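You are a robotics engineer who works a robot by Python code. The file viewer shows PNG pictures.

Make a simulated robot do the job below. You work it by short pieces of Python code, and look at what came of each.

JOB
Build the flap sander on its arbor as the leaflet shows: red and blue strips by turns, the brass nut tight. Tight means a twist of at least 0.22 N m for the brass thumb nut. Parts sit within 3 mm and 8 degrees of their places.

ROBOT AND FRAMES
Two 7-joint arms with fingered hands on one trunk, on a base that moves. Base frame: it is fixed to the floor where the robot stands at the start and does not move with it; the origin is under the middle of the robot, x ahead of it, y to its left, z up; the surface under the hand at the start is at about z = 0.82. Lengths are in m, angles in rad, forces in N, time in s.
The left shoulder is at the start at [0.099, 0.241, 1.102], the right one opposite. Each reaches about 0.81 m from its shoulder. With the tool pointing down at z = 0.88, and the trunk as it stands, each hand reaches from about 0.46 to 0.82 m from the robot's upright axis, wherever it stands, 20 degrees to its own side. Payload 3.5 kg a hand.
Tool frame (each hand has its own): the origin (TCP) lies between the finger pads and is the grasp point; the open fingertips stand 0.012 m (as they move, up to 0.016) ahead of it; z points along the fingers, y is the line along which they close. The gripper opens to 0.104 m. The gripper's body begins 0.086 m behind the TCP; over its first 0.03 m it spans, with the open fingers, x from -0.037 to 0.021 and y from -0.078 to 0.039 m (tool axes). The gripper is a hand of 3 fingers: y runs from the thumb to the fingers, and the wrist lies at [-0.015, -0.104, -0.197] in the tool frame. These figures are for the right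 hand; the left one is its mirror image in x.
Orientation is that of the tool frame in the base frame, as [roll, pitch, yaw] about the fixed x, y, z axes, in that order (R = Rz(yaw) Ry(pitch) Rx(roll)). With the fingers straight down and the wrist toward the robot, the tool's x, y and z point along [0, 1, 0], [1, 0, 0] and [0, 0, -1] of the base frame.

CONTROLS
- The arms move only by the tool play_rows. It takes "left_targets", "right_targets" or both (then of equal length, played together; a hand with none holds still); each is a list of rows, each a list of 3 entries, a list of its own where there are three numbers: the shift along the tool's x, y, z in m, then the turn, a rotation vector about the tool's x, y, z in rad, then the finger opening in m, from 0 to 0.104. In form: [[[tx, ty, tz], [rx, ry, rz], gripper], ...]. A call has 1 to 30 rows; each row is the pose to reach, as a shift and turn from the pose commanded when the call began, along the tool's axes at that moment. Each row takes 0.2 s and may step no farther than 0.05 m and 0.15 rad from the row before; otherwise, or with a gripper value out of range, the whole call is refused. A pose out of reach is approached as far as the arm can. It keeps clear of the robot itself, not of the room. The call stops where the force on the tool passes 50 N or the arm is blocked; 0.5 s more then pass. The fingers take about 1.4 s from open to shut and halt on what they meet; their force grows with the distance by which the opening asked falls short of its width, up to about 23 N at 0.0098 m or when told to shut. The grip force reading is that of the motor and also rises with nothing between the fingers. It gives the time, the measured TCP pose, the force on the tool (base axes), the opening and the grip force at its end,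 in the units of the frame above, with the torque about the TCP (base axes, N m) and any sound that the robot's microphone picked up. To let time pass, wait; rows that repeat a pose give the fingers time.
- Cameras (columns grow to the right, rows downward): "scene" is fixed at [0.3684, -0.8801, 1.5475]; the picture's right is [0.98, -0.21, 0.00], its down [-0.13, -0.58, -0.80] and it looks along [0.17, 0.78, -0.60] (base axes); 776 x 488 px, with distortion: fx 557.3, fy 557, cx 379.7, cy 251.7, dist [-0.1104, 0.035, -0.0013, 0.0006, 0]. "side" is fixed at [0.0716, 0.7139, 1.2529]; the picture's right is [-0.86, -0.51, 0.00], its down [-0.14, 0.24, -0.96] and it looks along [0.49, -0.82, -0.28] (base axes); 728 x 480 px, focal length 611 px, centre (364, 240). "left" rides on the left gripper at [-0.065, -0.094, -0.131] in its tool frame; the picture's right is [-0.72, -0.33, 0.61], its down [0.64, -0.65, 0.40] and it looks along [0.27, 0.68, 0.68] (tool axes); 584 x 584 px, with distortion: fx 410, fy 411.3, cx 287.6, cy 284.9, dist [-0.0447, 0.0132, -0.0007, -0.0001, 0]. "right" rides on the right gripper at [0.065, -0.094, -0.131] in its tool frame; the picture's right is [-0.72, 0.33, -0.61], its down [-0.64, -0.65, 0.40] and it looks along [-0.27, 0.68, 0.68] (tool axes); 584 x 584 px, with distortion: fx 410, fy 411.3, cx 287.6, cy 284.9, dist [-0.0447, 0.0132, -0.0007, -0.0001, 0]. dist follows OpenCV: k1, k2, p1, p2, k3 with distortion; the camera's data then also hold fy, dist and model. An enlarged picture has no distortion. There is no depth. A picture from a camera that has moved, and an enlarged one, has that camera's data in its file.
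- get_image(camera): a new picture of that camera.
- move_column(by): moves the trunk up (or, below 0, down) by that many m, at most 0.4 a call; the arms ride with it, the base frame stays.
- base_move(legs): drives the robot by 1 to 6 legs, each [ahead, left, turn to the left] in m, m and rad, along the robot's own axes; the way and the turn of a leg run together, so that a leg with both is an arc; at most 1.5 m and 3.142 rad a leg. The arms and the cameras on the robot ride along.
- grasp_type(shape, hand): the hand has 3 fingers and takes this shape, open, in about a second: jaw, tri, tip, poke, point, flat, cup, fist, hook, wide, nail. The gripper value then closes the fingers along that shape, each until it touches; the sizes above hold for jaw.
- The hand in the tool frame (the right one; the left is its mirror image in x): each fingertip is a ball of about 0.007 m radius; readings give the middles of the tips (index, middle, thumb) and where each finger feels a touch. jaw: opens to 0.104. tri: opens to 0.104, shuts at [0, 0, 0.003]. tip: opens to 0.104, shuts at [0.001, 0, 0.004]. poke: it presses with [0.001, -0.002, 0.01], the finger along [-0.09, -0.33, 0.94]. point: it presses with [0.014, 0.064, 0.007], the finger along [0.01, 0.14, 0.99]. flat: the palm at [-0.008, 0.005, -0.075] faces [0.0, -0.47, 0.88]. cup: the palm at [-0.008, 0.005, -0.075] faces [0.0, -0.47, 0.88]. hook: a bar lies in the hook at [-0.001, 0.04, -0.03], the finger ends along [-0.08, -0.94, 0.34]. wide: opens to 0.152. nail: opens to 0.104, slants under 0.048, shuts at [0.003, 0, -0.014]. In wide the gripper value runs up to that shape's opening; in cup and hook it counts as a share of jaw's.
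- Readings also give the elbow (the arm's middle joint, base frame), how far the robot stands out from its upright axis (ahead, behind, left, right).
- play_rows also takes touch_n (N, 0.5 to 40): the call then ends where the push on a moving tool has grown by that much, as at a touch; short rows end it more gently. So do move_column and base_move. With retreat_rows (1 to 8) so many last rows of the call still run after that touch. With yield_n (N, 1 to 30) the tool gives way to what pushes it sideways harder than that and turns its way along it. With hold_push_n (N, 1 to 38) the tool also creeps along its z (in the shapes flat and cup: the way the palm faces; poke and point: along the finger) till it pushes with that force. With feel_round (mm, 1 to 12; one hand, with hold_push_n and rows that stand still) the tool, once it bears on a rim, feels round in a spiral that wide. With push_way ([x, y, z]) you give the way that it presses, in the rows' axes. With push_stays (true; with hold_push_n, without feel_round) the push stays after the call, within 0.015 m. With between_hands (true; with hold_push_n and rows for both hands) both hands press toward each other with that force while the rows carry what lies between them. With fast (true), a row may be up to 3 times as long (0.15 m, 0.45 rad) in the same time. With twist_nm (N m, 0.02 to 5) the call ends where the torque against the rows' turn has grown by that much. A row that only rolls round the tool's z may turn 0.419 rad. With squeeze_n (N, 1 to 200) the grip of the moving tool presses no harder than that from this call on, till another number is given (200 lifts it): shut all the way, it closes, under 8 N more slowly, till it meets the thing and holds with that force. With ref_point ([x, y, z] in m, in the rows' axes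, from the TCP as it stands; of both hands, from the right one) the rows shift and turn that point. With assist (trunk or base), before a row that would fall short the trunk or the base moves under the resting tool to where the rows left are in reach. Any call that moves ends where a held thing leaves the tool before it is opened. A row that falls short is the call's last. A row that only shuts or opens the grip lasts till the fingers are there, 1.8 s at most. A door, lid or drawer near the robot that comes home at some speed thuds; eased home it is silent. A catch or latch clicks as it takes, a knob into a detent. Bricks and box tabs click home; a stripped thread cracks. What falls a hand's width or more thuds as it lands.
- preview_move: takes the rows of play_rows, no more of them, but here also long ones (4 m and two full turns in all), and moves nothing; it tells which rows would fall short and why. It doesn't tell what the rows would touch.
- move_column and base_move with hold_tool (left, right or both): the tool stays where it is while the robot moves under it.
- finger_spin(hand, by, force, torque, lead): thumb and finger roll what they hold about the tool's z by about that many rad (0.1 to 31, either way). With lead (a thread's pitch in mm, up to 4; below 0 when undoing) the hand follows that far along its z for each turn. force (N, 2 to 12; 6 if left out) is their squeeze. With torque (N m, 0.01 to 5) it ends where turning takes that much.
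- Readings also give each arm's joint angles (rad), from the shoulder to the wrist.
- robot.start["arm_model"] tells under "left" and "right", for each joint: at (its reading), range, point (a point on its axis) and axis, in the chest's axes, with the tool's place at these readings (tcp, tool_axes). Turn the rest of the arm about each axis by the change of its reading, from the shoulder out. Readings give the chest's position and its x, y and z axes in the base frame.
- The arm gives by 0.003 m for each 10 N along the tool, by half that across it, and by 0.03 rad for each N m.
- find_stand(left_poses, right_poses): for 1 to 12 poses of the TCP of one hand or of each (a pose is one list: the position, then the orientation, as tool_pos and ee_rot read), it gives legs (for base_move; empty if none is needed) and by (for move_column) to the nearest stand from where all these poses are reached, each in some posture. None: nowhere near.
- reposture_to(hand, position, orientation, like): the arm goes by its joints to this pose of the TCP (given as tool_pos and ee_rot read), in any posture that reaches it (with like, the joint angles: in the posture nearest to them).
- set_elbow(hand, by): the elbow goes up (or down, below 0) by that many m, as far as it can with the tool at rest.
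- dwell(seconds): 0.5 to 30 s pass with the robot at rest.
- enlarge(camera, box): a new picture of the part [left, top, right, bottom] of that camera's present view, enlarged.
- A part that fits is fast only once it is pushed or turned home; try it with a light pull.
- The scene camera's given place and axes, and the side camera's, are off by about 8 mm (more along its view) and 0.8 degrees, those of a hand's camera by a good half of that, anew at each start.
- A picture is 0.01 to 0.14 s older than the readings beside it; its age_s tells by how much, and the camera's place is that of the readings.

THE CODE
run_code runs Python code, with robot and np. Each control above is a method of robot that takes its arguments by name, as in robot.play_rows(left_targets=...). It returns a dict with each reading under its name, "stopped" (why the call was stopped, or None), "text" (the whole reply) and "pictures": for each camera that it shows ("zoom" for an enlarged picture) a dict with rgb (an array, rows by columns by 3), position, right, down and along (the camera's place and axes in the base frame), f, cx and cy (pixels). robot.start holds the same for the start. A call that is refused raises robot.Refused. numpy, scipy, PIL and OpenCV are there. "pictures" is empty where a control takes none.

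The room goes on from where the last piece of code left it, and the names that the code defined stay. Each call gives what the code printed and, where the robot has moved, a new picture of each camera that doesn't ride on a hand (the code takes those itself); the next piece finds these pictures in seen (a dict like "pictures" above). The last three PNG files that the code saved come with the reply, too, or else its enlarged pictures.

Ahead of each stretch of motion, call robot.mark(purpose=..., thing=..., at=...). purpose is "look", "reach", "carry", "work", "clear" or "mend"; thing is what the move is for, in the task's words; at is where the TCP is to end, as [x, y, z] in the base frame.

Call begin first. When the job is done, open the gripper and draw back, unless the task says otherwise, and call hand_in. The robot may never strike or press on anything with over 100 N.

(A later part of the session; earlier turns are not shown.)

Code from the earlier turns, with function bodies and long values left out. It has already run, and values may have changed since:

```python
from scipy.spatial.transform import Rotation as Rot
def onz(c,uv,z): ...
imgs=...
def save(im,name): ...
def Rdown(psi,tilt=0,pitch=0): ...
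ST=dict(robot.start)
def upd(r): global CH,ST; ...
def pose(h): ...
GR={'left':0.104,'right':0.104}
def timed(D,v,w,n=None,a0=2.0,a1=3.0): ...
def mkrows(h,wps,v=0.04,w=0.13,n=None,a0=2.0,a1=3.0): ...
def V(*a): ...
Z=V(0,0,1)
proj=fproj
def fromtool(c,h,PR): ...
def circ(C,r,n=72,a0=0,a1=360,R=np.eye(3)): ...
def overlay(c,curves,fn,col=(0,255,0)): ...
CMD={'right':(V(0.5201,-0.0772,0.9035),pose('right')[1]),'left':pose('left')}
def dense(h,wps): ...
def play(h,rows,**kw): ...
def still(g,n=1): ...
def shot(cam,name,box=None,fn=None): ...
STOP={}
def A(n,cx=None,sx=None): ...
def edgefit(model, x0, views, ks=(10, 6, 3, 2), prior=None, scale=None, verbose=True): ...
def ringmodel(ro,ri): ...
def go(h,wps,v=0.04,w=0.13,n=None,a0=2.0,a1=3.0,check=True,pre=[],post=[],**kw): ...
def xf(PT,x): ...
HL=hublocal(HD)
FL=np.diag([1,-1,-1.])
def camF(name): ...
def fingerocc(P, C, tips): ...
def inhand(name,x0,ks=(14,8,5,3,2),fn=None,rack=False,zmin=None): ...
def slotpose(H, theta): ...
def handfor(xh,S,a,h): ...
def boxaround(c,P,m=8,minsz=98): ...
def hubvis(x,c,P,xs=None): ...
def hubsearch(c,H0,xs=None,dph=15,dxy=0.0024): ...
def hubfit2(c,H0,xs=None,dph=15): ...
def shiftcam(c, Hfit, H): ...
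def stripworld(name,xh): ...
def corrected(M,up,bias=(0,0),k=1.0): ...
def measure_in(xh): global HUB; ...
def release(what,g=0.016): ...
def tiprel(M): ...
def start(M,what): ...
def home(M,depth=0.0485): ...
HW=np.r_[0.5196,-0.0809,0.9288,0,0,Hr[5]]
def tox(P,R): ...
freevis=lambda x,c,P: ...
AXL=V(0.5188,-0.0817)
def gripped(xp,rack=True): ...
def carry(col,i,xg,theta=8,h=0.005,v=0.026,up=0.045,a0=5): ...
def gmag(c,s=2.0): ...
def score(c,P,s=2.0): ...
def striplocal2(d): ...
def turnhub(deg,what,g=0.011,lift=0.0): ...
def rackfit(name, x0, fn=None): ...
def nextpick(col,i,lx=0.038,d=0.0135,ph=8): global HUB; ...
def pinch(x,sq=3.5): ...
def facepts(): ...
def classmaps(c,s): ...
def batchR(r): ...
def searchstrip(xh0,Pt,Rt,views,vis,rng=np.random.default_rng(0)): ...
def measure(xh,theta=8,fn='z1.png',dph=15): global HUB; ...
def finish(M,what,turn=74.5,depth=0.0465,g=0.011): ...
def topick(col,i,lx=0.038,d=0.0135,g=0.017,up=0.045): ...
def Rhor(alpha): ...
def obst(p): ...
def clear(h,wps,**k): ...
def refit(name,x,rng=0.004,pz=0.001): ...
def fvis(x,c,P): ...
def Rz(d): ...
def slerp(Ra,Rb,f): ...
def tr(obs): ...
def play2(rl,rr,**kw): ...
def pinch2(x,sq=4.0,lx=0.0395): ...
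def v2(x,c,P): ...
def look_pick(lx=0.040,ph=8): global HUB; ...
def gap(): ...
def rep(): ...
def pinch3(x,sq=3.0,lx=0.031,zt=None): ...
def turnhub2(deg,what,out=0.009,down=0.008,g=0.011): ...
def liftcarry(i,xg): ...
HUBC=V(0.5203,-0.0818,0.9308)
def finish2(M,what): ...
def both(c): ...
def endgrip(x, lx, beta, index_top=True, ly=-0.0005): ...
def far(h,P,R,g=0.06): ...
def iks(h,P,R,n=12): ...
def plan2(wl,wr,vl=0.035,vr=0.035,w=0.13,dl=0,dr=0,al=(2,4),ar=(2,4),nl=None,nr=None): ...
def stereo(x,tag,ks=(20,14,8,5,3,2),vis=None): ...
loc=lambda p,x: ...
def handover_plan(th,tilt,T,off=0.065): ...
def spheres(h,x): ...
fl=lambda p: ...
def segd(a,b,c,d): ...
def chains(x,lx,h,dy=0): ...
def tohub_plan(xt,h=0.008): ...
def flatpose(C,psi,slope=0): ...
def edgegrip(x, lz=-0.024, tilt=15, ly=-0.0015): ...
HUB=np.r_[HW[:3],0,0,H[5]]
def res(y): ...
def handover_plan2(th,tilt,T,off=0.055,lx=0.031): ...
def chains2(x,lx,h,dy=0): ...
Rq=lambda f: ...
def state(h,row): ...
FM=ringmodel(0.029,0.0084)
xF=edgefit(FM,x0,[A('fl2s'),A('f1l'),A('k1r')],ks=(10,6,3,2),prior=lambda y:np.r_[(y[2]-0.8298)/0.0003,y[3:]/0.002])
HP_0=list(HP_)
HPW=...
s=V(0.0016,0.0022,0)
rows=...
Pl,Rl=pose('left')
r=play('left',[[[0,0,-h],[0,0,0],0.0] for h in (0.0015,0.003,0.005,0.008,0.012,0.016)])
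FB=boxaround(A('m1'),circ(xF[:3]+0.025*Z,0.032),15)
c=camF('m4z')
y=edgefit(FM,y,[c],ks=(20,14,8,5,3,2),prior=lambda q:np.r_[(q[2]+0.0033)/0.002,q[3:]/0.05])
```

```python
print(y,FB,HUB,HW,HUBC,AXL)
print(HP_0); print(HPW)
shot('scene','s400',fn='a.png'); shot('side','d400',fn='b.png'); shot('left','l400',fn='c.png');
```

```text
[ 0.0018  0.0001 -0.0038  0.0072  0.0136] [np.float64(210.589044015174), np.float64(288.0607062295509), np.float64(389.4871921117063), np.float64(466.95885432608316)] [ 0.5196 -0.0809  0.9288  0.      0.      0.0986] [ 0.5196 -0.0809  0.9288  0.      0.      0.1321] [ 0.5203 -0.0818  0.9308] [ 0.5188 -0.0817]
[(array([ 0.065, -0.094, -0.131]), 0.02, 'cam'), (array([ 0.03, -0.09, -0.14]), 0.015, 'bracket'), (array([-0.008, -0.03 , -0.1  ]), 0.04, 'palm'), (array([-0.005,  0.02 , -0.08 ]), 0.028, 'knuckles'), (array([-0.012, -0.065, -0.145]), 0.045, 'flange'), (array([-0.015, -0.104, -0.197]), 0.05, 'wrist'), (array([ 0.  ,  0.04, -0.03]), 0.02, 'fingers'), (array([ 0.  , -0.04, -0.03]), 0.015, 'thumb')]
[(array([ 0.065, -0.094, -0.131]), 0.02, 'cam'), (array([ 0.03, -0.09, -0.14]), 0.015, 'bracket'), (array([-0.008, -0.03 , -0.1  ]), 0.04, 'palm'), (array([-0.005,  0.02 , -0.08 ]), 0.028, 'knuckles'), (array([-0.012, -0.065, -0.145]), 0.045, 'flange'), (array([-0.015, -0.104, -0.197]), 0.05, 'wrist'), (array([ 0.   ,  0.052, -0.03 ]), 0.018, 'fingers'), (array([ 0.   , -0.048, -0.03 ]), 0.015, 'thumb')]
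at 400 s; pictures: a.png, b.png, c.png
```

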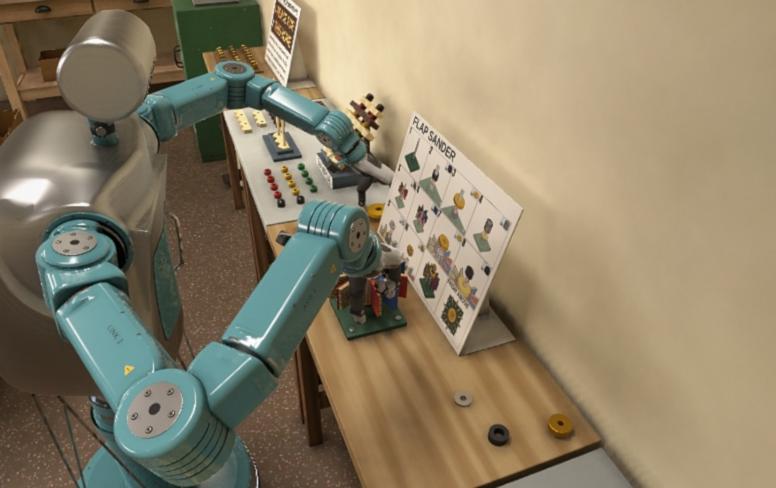

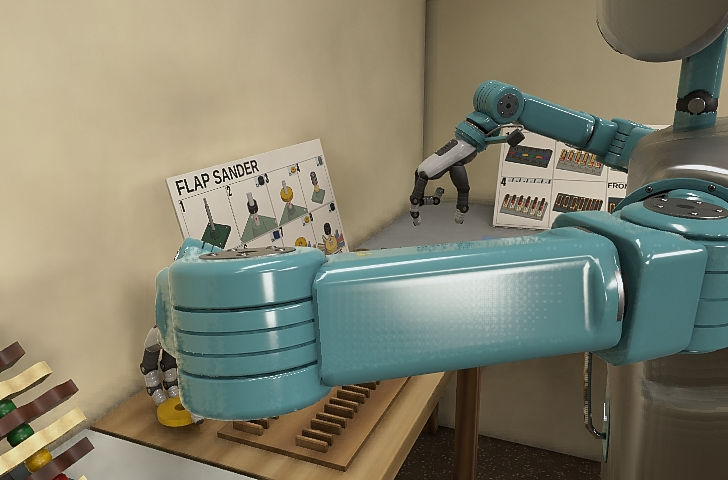

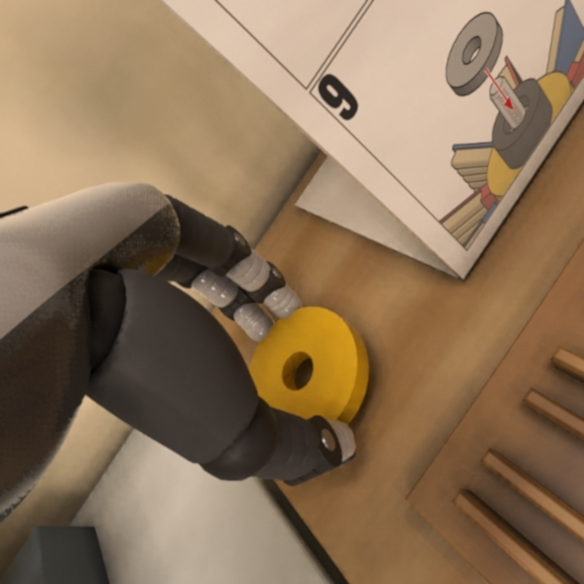

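```python
HP_=HPW
for psi in(-30,-45,-60):
    Rt=Rdown(psi)
    off=Rt@(FL@y[:3]); print(psi,off)
    Pt=V(0.5202,-0.0822,0.997)-V(off[0],off[1],0)
    wps=[(V(0.54,0.255,0.862),Rdown(-14),0),(V(0.49,0.16,0.885),Rdown(-12+(psi+12)*0.35),0),(V(0.50,0.03,1.005),Rdown(-12+(psi+12)*0.8),0),(Pt,Rt,0)]
    rows=mkrows('left',wps,v=0.022,w=0.06,a0=3,a1=4); print(len(rows)); print(robot.preview_move(left_targets=rows[:30])['text'].split('\n')[0]); clear('left',wps)
    X=timed(dense('left',wps),0.022,0.06,None,3,4)
    d=[min((round(float(np.linalg.norm(p-q)-r-s),3),n,m) for p,r,n in spheres('left',X[i]) for q,s,m in spheres('right',np.r_[CMD['right'][0],0,0,0,0.06])) for i in range(len(X))]
    print(min(d))
print(np.round(X[:,:3],3))
```

```text
-30 [ 0.0008  0.0016 -0.0038]
25
every row is in reach
   clearance {'wheel': (np.float64(0.066), 'fingers'), 'arbor': (np.float64(0.046), 'fingers'), 'leaflet': (np.float64(0.027), 'fingers'), 'table': (np.float64(0.04), 'fingers')}
(0.065, 'fingers', 'fingers')
-45 [ 0.0012  0.0013 -0.0038]
25
every row is in reach
   clearance {'wheel': (np.float64(0.061), 'fingers'), 'arbor': (np.float64(0.042), 'fingers'), 'leaflet': (np.float64(0.026), 'fingers'), 'table': (np.float64(0.04), 'fingers')}
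(0.053, 'fingers', 'fingers')
-60 [ 0.0015  0.001  -0.0038]
25
every row is in reach
   clearance {'wheel': (np.float64(0.058), 'fingers'), 'arbor': (np.float64(0.038), 'fingers'), 'leaflet': (np.float64(0.026), 'fingers'), 'table': (np.float64(0.04), 'fingers')}
(0.043, 'fingers', 'fingers')
[[ 0.617  0.256  0.849]
 [ 0.606  0.255  0.851]
 [ 0.589  0.253  0.854]
 [ 0.569  0.249  0.858]
 [ 0.55   0.241  0.862]
 [ 0.533  0.23   0.867]
 [ 0.519  0.214  0.872]
 [ 0.51   0.196  0.877]
 [ 0.503  0.178  0.885]
 [ 0.498  0.16   0.895]
 [ 0.496  0.142  0.906]
 [ 0.494  0.125  0.919]
 [ 0.494  0.109  0.932]
 [ 0.495  0.093  0.947]
 [ 0.497  0.077  0.96 ]
 [ 0.498  0.059  0.971]
 [ 0.501  0.04   0.98 ]
 [ 0.503  0.02   0.987]
 [ 0.506  0.     0.992]
 [ 0.509 -0.021  0.996]
 [ 0.512 -0.041  0.998]
 [ 0.515 -0.06   0.998]
 [ 0.517 -0.073  0.998]
 [ 0.518 -0.081  0.997]
 [ 0.519 -0.083  0.997]]
at 400 s; pictures: scene, side
```

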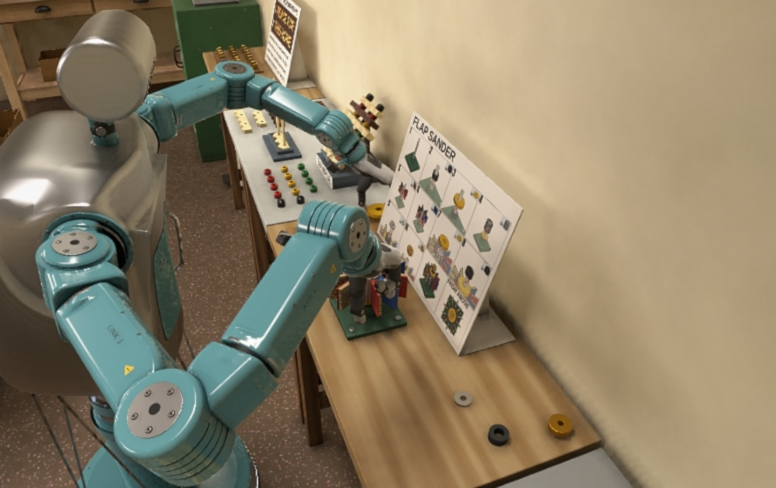

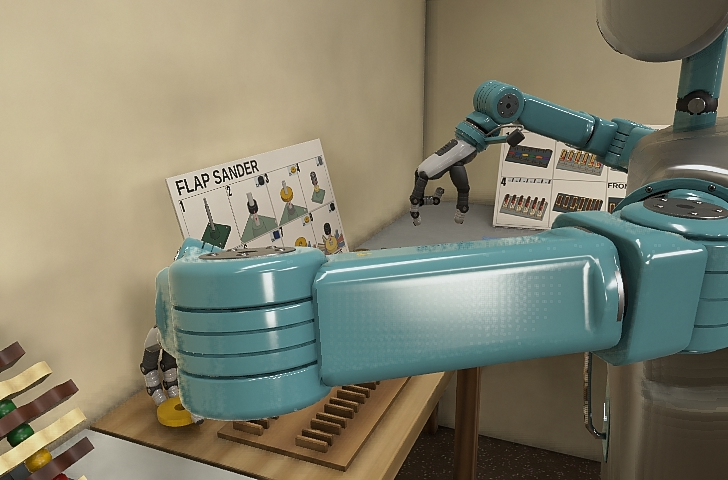

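```python
psi=-45; Rt=Rdown(psi); off=Rt@(FL@y[:3])
Pt=V(0.5202,-0.0822,0.997)-V(off[0],off[1],0)
wps=[(V(0.535,0.257,0.868),Rdown(-14),0),(V(0.49,0.16,0.89),Rdown(-12+(psi+12)*0.35),0),(V(0.50,0.03,1.005),Rdown(-12+(psi+12)*0.8),0),(Pt,Rt,0)]
robot.mark(purpose='carry',thing='second yellow flange',at=[float(a) for a in Pt])
r=go('left',wps,v=0.021,w=0.06,a0=3,a1=4); print(r['stopped']); rep()
shot('left','f1l',fn='a.png'); shot('right','f1r',fn='b.png');
```

```text
left t 405.8 P [ 0.5156 -0.0829  0.9946] psi -44.74 z [-0.0011  0.0025 -1.    ] F [0.1, -0.2, -0.2] M [0.0, 0.01, -0.02] w 0.052 gf 4.1 stop: None
   read-cmd mm [-3.4  0.6 -2.4] mrad [2.5 1.1 4.6] sound []
None
   gap 67.5 [[-0.0055, 0.0318, 0.0035], [0.0112, 0.0331, 0.0041], [0.0011, -0.0352, 0.0031]] [[-0.0047, 0.0273, 0.0037], [0.0073, 0.0278, 0.0035], [0.0005, -0.0291, 0.0033]]
at 406 s; pictures: scene, side, a.png, b.png
```

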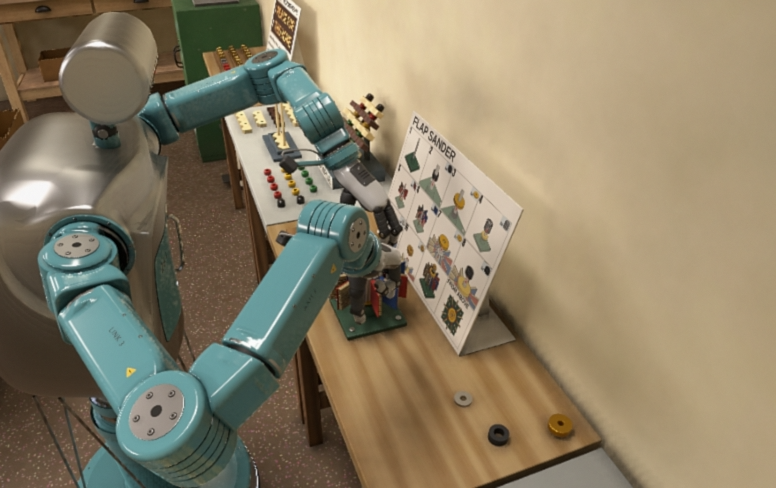

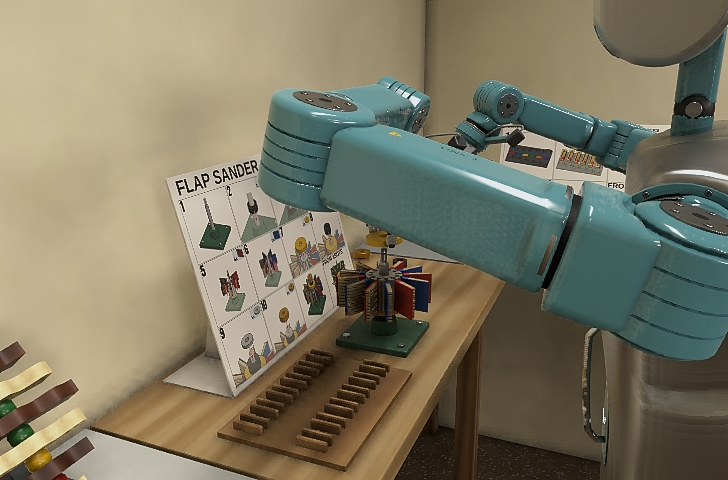

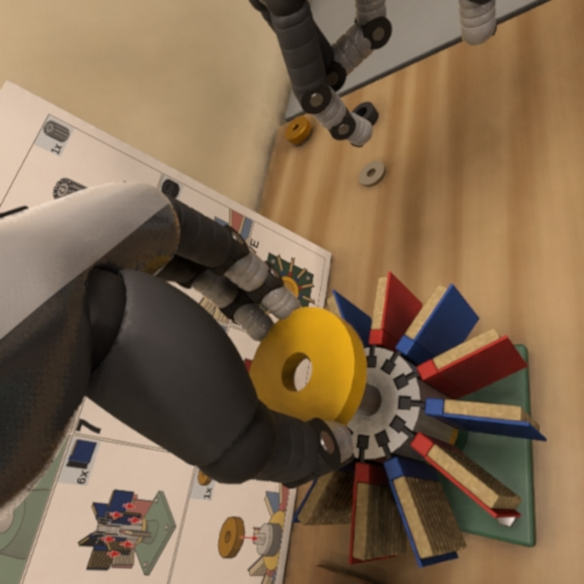

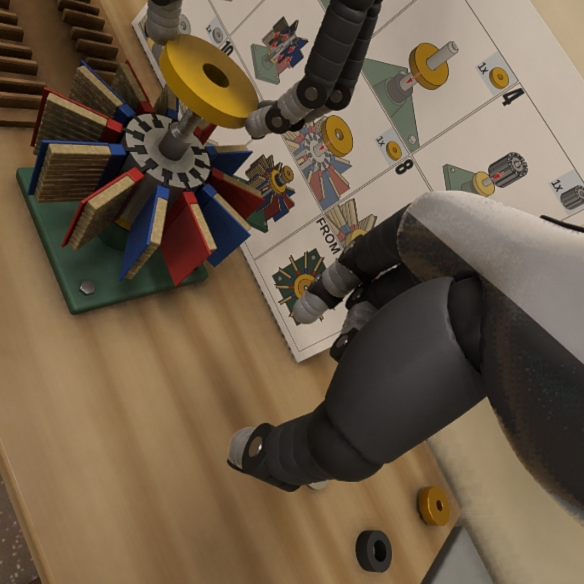

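```python
shot('left','f1lz',box=[240,290,440,490]); shot('right','f1rz',box=[100,25,280,205]); STOP['f1rz']=('r',67.3)
cl,cr=A('f1lz'),A('f1rz')
Hl=hubfit2(cl,HW,dph=6); Hr=hubfit2(cr,HW,dph=6); print(Hl,Hr)
cl2,cr2=shiftcam(cl,Hl,HW),shiftcam(cr,Hr,HW)
P,R=pose('left'); x0=np.r_[P+R@(FL@y[:3]),0,0]
xl=edgefit(FM,x0,[cl2],ks=(20,10,6,3,2)); xr=edgefit(FM,x0,[cr2],ks=(20,10,6,3,2)); xs=edgefit(FM,(xl+xr)/2,[cl2,cr2]); print(xl,xr,xs,sep='\n')
a=overlay(cl2,[FM(xs,cl2)[0],xf(HL,HW)[0]],None); b=overlay(cr2,[FM(xs,cr2)[0],xf(HL,HW)[0]],None); save(np.hstack([a,b]),'a.png')
shot('side','f1d',box=[344,215,424,295],fn='b.png');
```

```text
fit {'n': 145, 'vis': 311, 'good': 142, 'med': 0.45}
   fit {'n': 233, 'vis': 305, 'good': 233, 'med': 0.14}
[ 0.5176 -0.0818  0.9283 -0.0001  0.      0.142 ] [ 0.5207 -0.0806  0.9295 -0.001   0.0009  0.1368]
   fit: n 20 of 135 inl 1.0 med 0.13
   fit: n 110 of 135 inl 0.99 med 0.1
   fit: n 169 of 270 inl 1.0 med 0.15
[ 0.5196 -0.0812  0.9861 -0.104  -0.1267]
[ 0.5194 -0.0794  0.9919 -0.0386  0.0482]
[ 0.519  -0.0799  0.9922 -0.04    0.0502]
at 406 s; pictures: a.png, b.png
```

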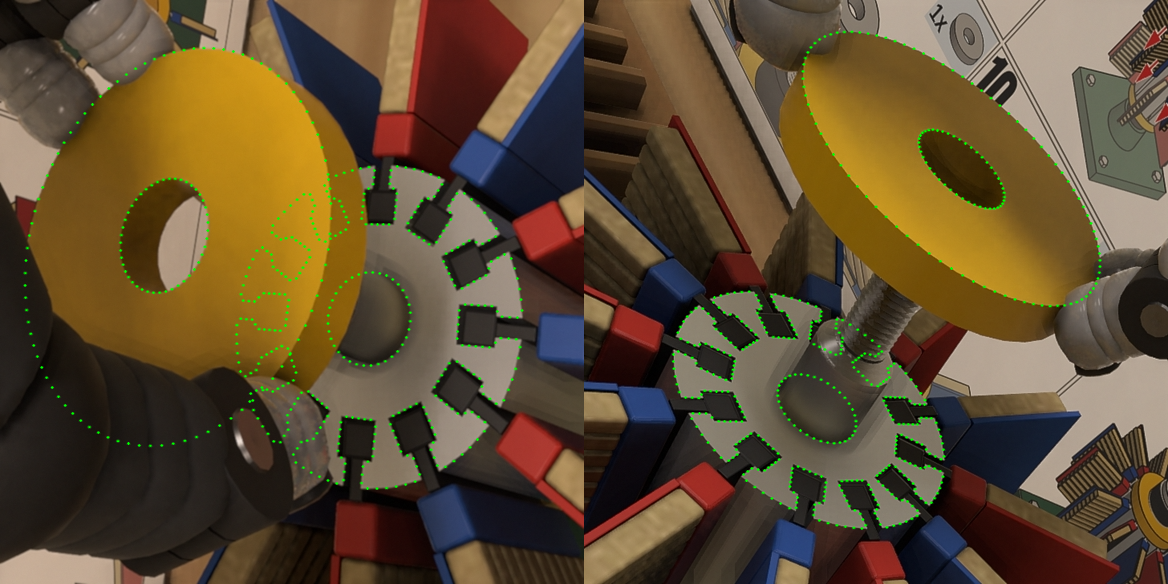

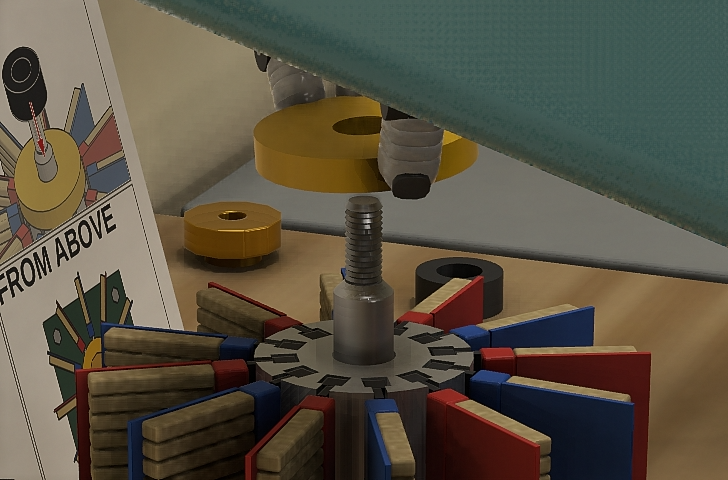

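```python
def corr(h,x,target):
    # command pose that brings the held ring (top centre x[:3], tilt x[3:5]) level to target
    P0,R0=CMD[h]; P,R=pose(h); Rc_=Rot.from_rotvec([-x[3],-x[4],0]).as_matrix()
    Pn=np.array(target)+Rc_@(P-x[:3])
    return P0+(Pn-P),Rc_@R0
Pn,Rn=corr('left',xs,V(0.5197,-0.0811,0.9625)); print(Pn)
robot.mark(purpose='carry',thing='second yellow flange',at=[float(a) for a in Pn])
r=go('left',[(Pn+V(0,0,0.022),Rn,0),(Pn,Rn,0)],v=0.008,w=0.03,a0=2,a1=3); rep()
shot('left','f2lz',box=[240,290,440,490]); shot('right','f2rz',box=[90,55,270,235]); STOP['f2rz']=('r',67.3)
cr=A('f2rz'); cr2=shiftcam(cr,Hr,HW); cl2=shiftcam(A('f2lz'),Hl,HW)
xs2=edgefit(FM,np.r_[0.5197,-0.0811,0.9625,0,0],[cr2],ks=(10,6,3,2)); print(xs2)
xs3=edgefit(FM,xs2,[cl2,cr2],ks=(10,6,3,2)); print(xs3)
a=overlay(cl2,[FM(xs2,cl2)[0]],None); b=overlay(cr2,[FM(xs2,cr2)[0],circ(xs2[:3]-V(0,0,0.01),0.029),xf(HL,HW)[0]],None); save(np.hstack([a,b]),'a.png')
shot('side','f2d',box=[344,215,424,295],fn='b.png');
```

```text
[ 0.5196 -0.0848  0.967 ]
left t 407.6 P [ 0.5166 -0.0831  0.9635] psi -44.80 z [ 0.0497  0.0464 -0.9977] F [0.5, 0.6, 0.0] M [-0.01, 0.02, 0.01] w 0.052 gf 4.3 stop: None
   read-cmd mm [-3.   1.7 -3.5] mrad [6.2 0.3 3.7] sound []
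   gap 66.5 [[-0.0055, 0.0318, 0.0035], [0.0112, 0.0331, 0.0041], [0.0005, -0.0342, 0.0029]] [[-0.0054, 0.027, 0.0044], [0.0071, 0.0278, 0.0037], [0.0002, -0.028, 0.0029]]
   fit: n 99 of 135 inl 1.0 med 0.1
[ 0.5192 -0.081   0.9601  0.001  -0.0052]
   fit: n 112 of 270 inl 1.0 med 0.11
[ 0.5192 -0.0809  0.96    0.001  -0.0056]
at 408 s; pictures: scene, side, a.png, b.png
```

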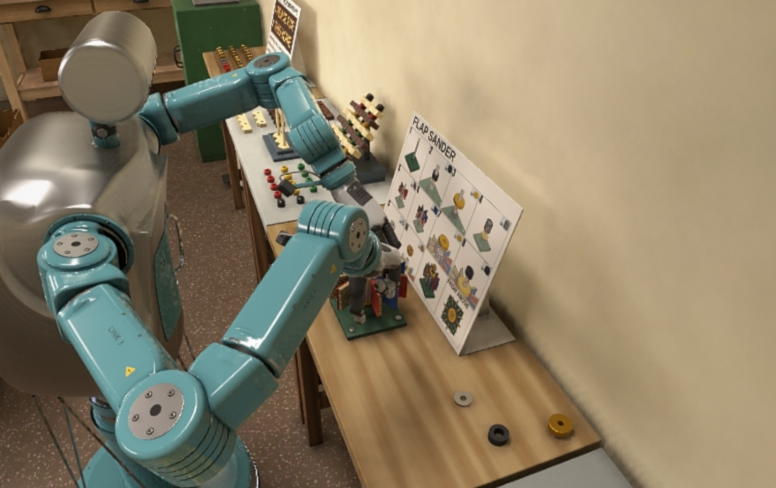

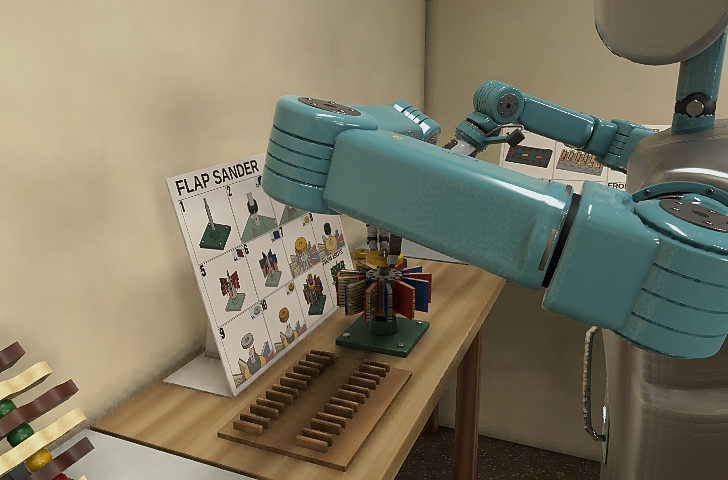

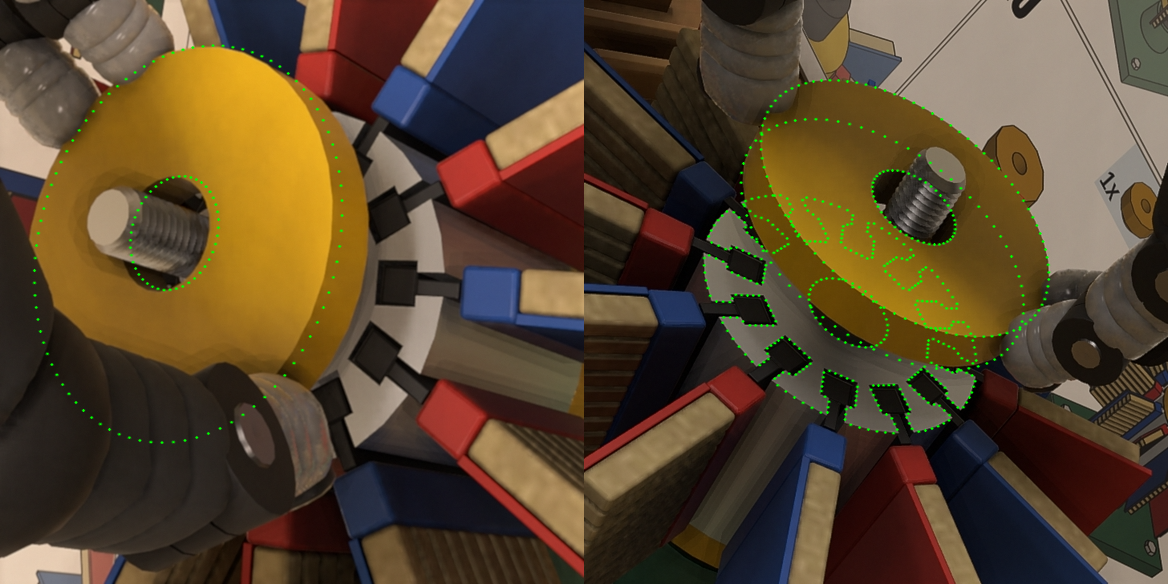

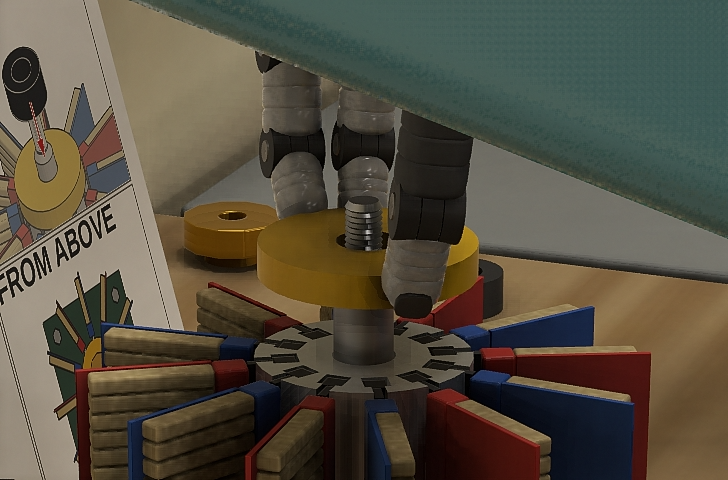

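```python
P0,R0=CMD['left']; Pn=P0+V(0.0007,0.0002,-0.0210)
robot.mark(purpose='carry',thing='second yellow flange',at=[float(a) for a in Pn])
r=go('left',[(P0+V(0.0007,0.0002,-0.003),R0,0),(Pn,R0,0)],v=0.004,a0=1.5,a1=3,touch_n=4); rep()
shot('left','f3lz',box=[240,290,440,490]); shot('right','f3rz',box=[80,70,260,250]); STOP['f3rz']=('r',67.3)
cr2=shiftcam(A('f3rz'),Hr,HW)
xs2=edgefit(FM,np.r_[0.5197,-0.0811,0.9395,0,0],[cr2],ks=(10,6,3,2)); print(xs2)
b=overlay(cr2,[FM(xs2,cr2)[0]],None); save(np.hstack([imgs['f3lz'][1]['rgb'],b]),'a.png')
shot('side','f3d',box=[344,225,424,305],fn='b.png');
```

```text
left t 409.6 P [ 0.5189 -0.0827  0.9411] psi -44.68 z [ 0.0475  0.0472 -0.9978] F [0.6, 1.1, 0.1] M [-0.01, 0.01, 0.03] w 0.0521 gf 4.2 stop: None
   read-cmd mm [-1.4  1.9 -4.9] mrad [6.9 2.4 5.8] sound []
   gap 67.1 [[-0.0065, 0.0327, 0.0041], [0.0112, 0.0331, 0.0041], [0.0005, -0.0342, 0.0029]] [[-0.0048, 0.0267, 0.0039], [0.0075, 0.028, 0.0036], [0.0003, -0.0282, 0.003]]
   fit: n 86 of 135 inl 1.0 med 0.14
[ 0.5204 -0.0802  0.9387 -0.0025 -0.0007]
at 410 s; pictures: scene, side, a.png, b.png
```

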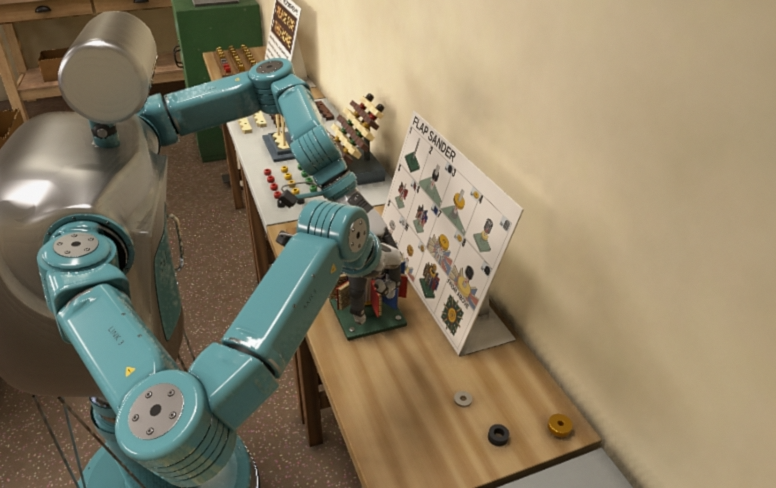

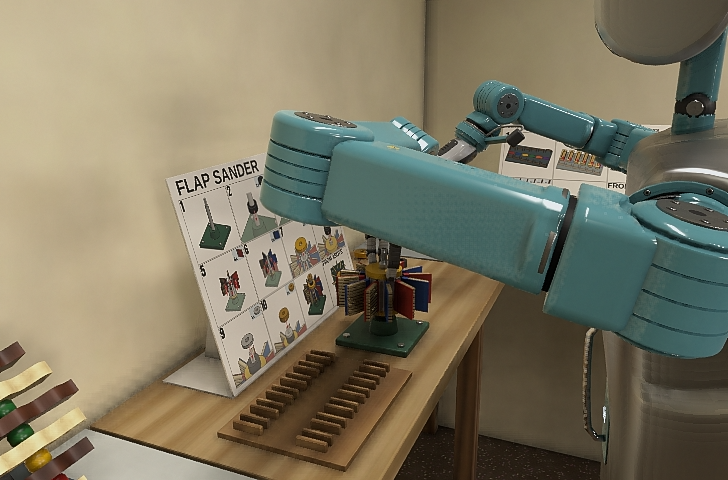

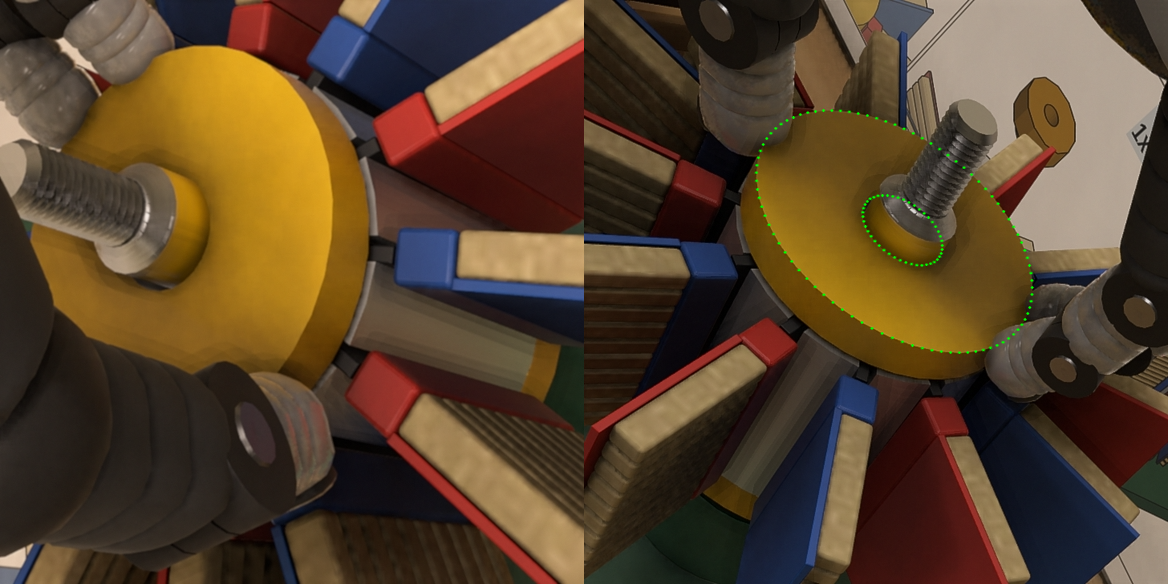

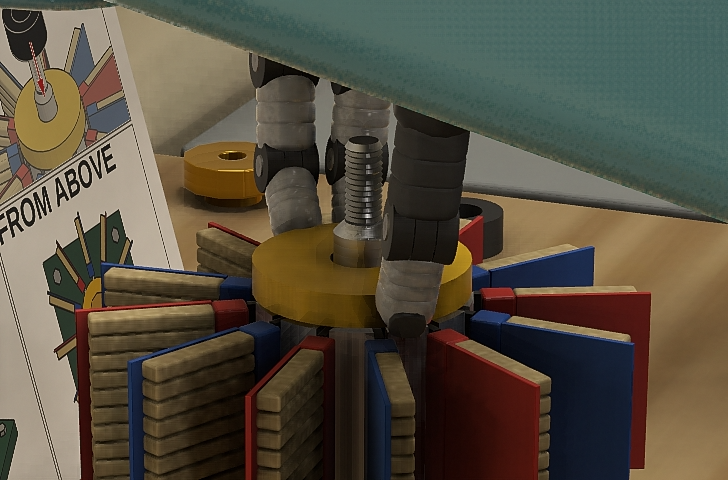

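```python
SP2=V(0.6617,-0.4048,0.835); WA=V(0.6329,-0.3217,0.826); NUT=V(0.7629,-0.4119,0.838)
P0,R0=CMD['left']; PKL=V(0.495,0.085,0.99); RKL=Rdown(-42)
GR['left']=0.066
wl=[(P0+V(0,0,0.06),R0,0.066),(V(0.51,-0.02,1.01),RKL,0.066),(PKL,RKL,0.066)]
Rs=Rdown(5); Ps=SP2+0.0025*Rs[:,0]+V(0,0,0.045)
wr=[(V(0.56,-0.36,0.97),Rdown(20),0.06),(Ps+V(0,0,0.03),Rs,0.06),(Ps,Rs,0.06)]
rl,rr,ok=plan2(wl,wr,vl=0.028,vr=0.035,dl=2,dr=0,al=(3,3),ar=(2,4)); print(ok,len(rl))
# where would the parked left camera see the arbor?
c=fromtool(imgs['l400'][1],'left',(PKL,RKL)); print(proj(c,np.array([[0.5197,-0.0812,0.97],[0.5197,-0.0812,0.93],[0.5197,-0.0812,1.0]])))
c=fromtool(imgs['f1r'][1],'right',(Ps,Rs)); print(proj(c,np.array([SP2,WA,NUT])))
```

```text
rows {'left': 13, 'right': 11}
every row is in reach
   clearance {'wheel': (np.float64(0.031), 'fingers'), 'arbor': (np.float64(0.023), 'thumb'), 'leaflet': (np.float64(0.109), 'fingers'), 'table': (np.float64(0.14), 'fingers')}
   clearance {'wheel': (np.float64(0.082), 'fingers'), 'arbor': (np.float64(0.111), 'fingers'), 'leaflet': (np.float64(0.114), 'fingers'), 'table': (np.float64(0.071), 'fingers')}
   hands apart (0.065, 'fingers', 'fingers') 0
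True 13
[[370.6584  98.3284]
 [399.2719 141.0405]
 [344.6778  59.841 ]]
[[230.0719 392.8021]
 [ 45.137  323.0708]
 [314.1731 280.1228]]
at 410 s; pictures: scene, side
```

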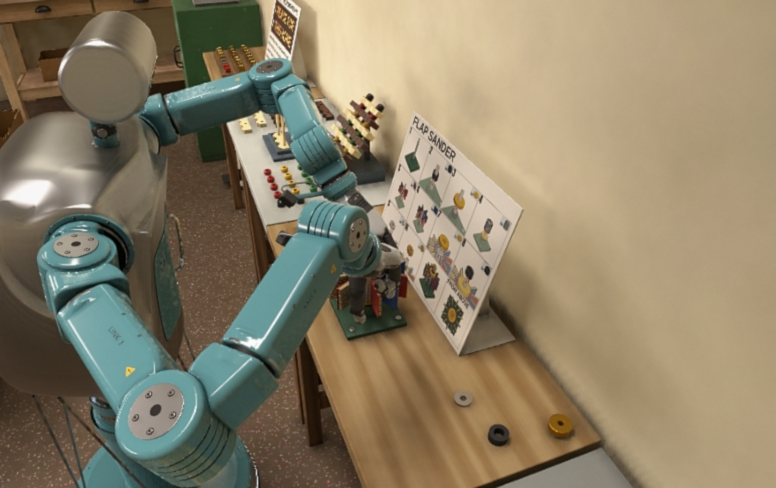

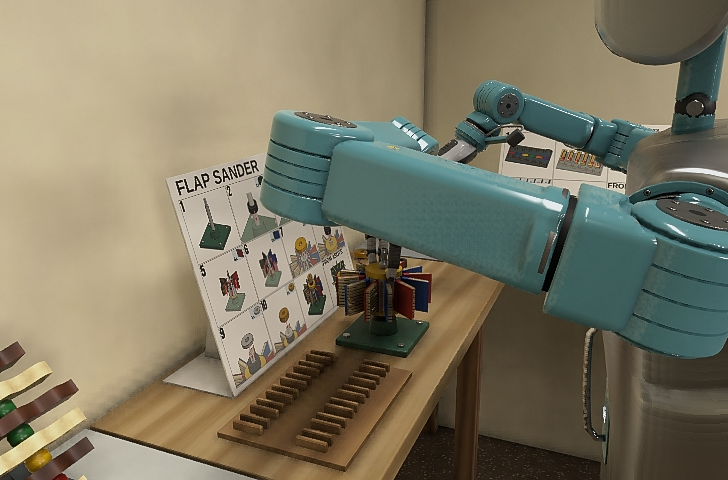

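```python
robot.mark(purpose='clear',thing='second yellow flange',at=[float(a) for a in PKL])
r=go('left',wl,v=0.03,a0=3,a1=3,pre=still(0.066,2))
robot.mark(purpose='reach',thing='second black spacer',at=[float(a) for a in Ps])
r=go('right',wr,v=0.04,a0=2,a1=4)
r=upd(robot.grasp_type(shape='jaw',hand='right')); print(r['stopped'],ST['right_width'],ST['right_fingertips']); GR['right']=0.104
shot('right','p1r',fn='a.png'); shot('left','p1l',fn='b.png'); shot('side','p1d',box=[344,225,424,305],fn='c.png');
```

```text
left t 413.4 P [0.4924 0.0858 0.9869] psi -41.87 z [-0.0026  0.001  -1.    ] F [-0.1, -0.5, 0.2] M [0.02, 0.01, 0.04] w 0.066 gf 0.1 stop: None
   read-cmd mm [-2.6  0.8 -3.1] mrad [1.  2.6 2.2] sound []
right t 415.9 P [ 0.6596 -0.4032  0.88  ] psi 5.11 z [-0.002  -0.0072 -1.    ] F [0.4, -0.3, 0.1] M [-0.03, 0.0, 0.04] w 0.0603 gf 0.0 stop: None
   read-cmd mm [-1.9 -0.9  0. ] mrad [-7.2  2.   1.9] sound []
None 0.0907 [[0.0063, 0.0563, 0.0036], [-0.0109, 0.0501, 0.0038], [0.0003, -0.058, 0.0016]]
at 418 s; pictures: scene, side, a.png, b.png, c.png
```

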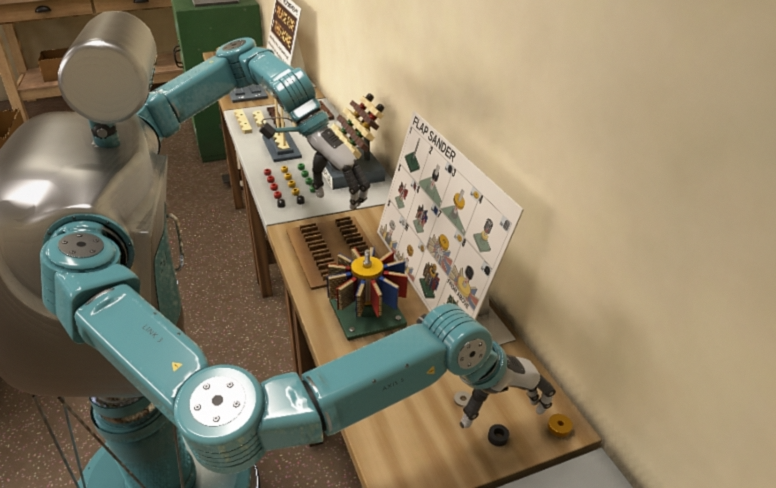

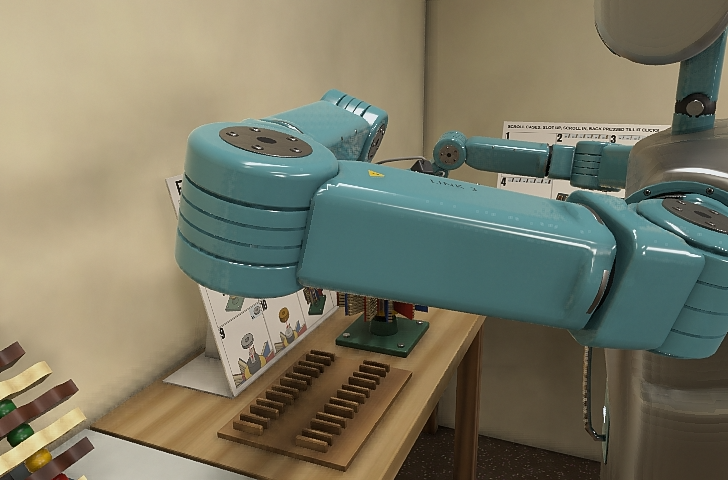

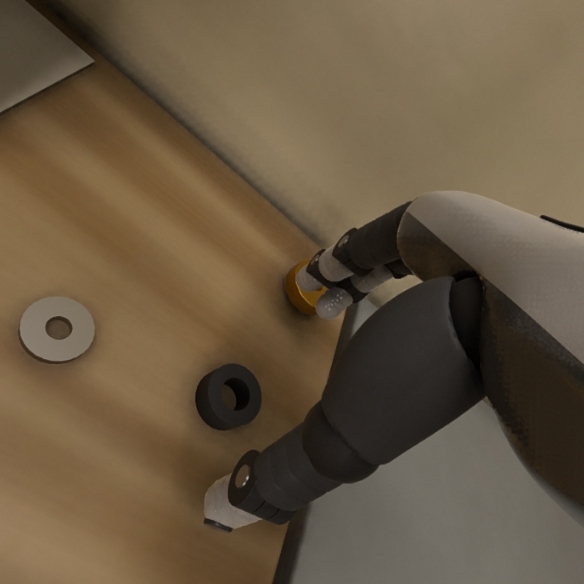

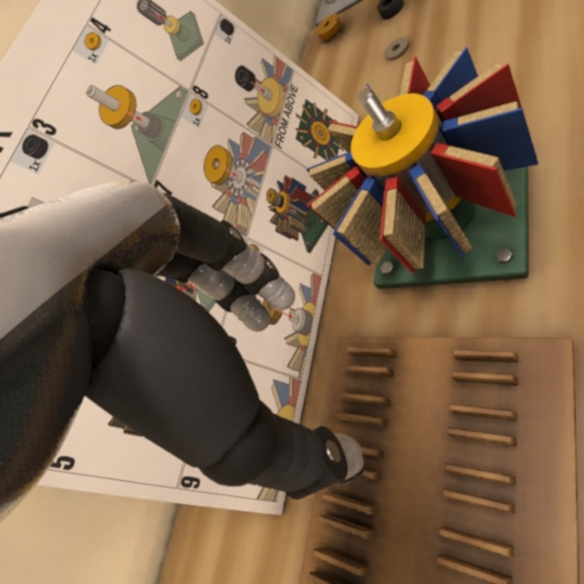

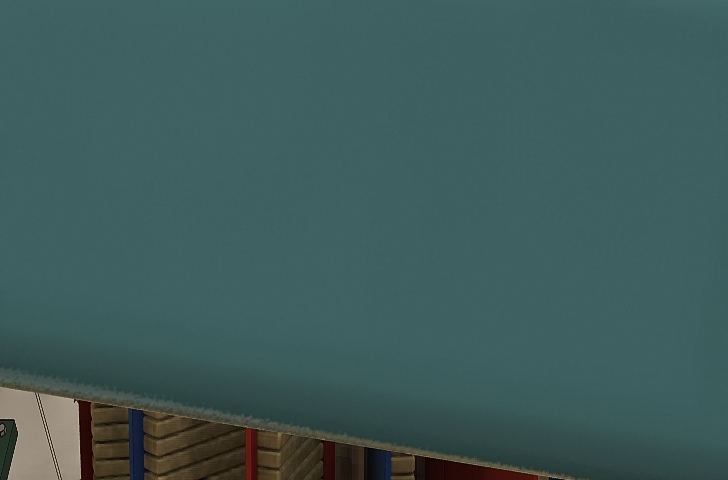

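```python
shot('right','p1sp',box=[180,348,280,448]); shot('right','p1wa',box=[8,280,108,380])
c=A('p1sp'); SM=ringmodel(0.016,0.0084)
xsp=edgefit(SM,np.r_[SP2,0,0],[c],ks=(25,12,6,3,2),prior=lambda y:np.r_[y[3:5]/0.002,(y[2]-0.8353)/0.0003]); print(xsp)
a=overlay(c,[SM(xsp,c)[0],circ(xsp[:3]-V(0,0,0.014),0.016)],None)
c=A('p1wa'); x0=onz(A('p1r'),np.array([[58,328.]]),0.8250); print(x0)
def WMf(x,c): return ringmodel(x[5],x[6])(x,c)
xw=edgefit(WMf,np.r_[x0,0,0,0.016,0.0055],[c],ks=(25,12,6,3,2),prior=lambda y:np.r_[y[3:5]/0.002,(y[2]-0.825)/0.0001]); print(xw)
b=overlay(c,[WMf(xw,c)[0],circ(xw[:3]-V(0,0,0.003),xw[5])],None); save(np.hstack([a,b]),'a.png')
print([n for n in imgs if 'wa' in n or 'nut' in n or 'sp' in n][:40])
```

```text
fit: n 89 of 135 inl 0.99 med 0.41
[ 0.662  -0.4055  0.8347  0.0008  0.0014]
[ 0.6327 -0.3223  0.825 ]
   fit: n 109 of 135 inl 1.0 med 0.18
[ 0.6332 -0.3224  0.825  -0.     -0.0001  0.015   0.0055]
['p1sp', 'p1wa']
at 420 s; pictures: a.png
```

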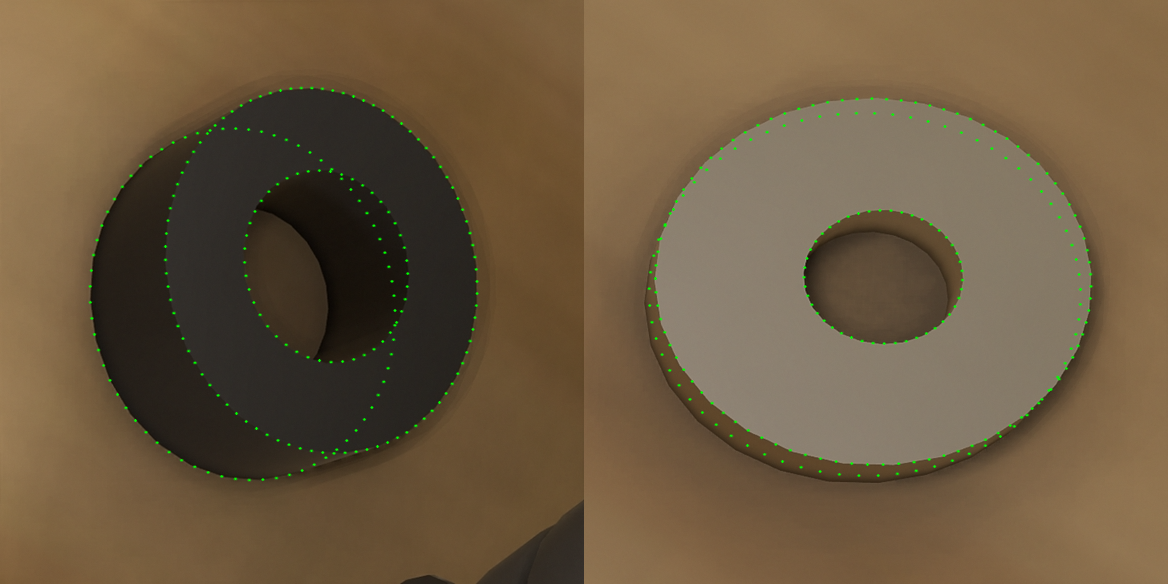

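```python
P,R=pose('right'); P0,R0=CMD['right']; print(P-P0)
e=(P-P0+V(-0.0019,-0.0009,0))/2
Pg=V(xsp[0],xsp[1],0.8345)+0.0022*R0[:,0]-V(e[0],e[1],0)+0.0003*R0[:,1]; print(Pg)
robot.mark(purpose='reach',thing='second black spacer',at=[float(a) for a in Pg])
r=go('right',[(Pg+V(0,0,0.02),R0,0.06),(Pg,R0,0.046)],v=0.009,a0=2,a1=3,touch_n=5)
shot('right','p2r',fn='a.png'); shot('right','p2sp',box=[215,310,365,460]); c=A('p2sp')
x2=edgefit(SM,xsp,[c],ks=(20,12,6,3,2),prior=lambda y:np.r_[y[3:5]/0.002]); P,R=pose('right'); print(x2,R.T@(x2[:3]-P)); overlay(c,[SM(x2,c)[0]],'b.png'); print(ST['right_fingertips'])
```

```text
[-0.0017 -0.0008  0.0005]
[ 0.6639 -0.4025  0.8345]
right t 422.4 P [ 0.6635 -0.4031  0.8356] psi 5.11 z [-0.002  -0.0072 -1.    ] F [0.4, 0.4, 0.0] M [0.01, 0.02, -0.04] w 0.0463 gf 0.1 stop: None
   read-cmd mm [-0.4 -0.6  1.1] mrad [-7.2  2.   1.9] sound []
   fit: n 86 of 135 inl 1.0 med 0.19
[ 0.6612 -0.4056  0.8339 -0.0003  0.0001] [-0.0023 -0.0025  0.0017]
[[0.0054, 0.03, 0.0046], [-0.0107, 0.0301, 0.004], [-0.0007, -0.0323, 0.0034]]
at 422 s; pictures: scene, side, a.png, b.png
```

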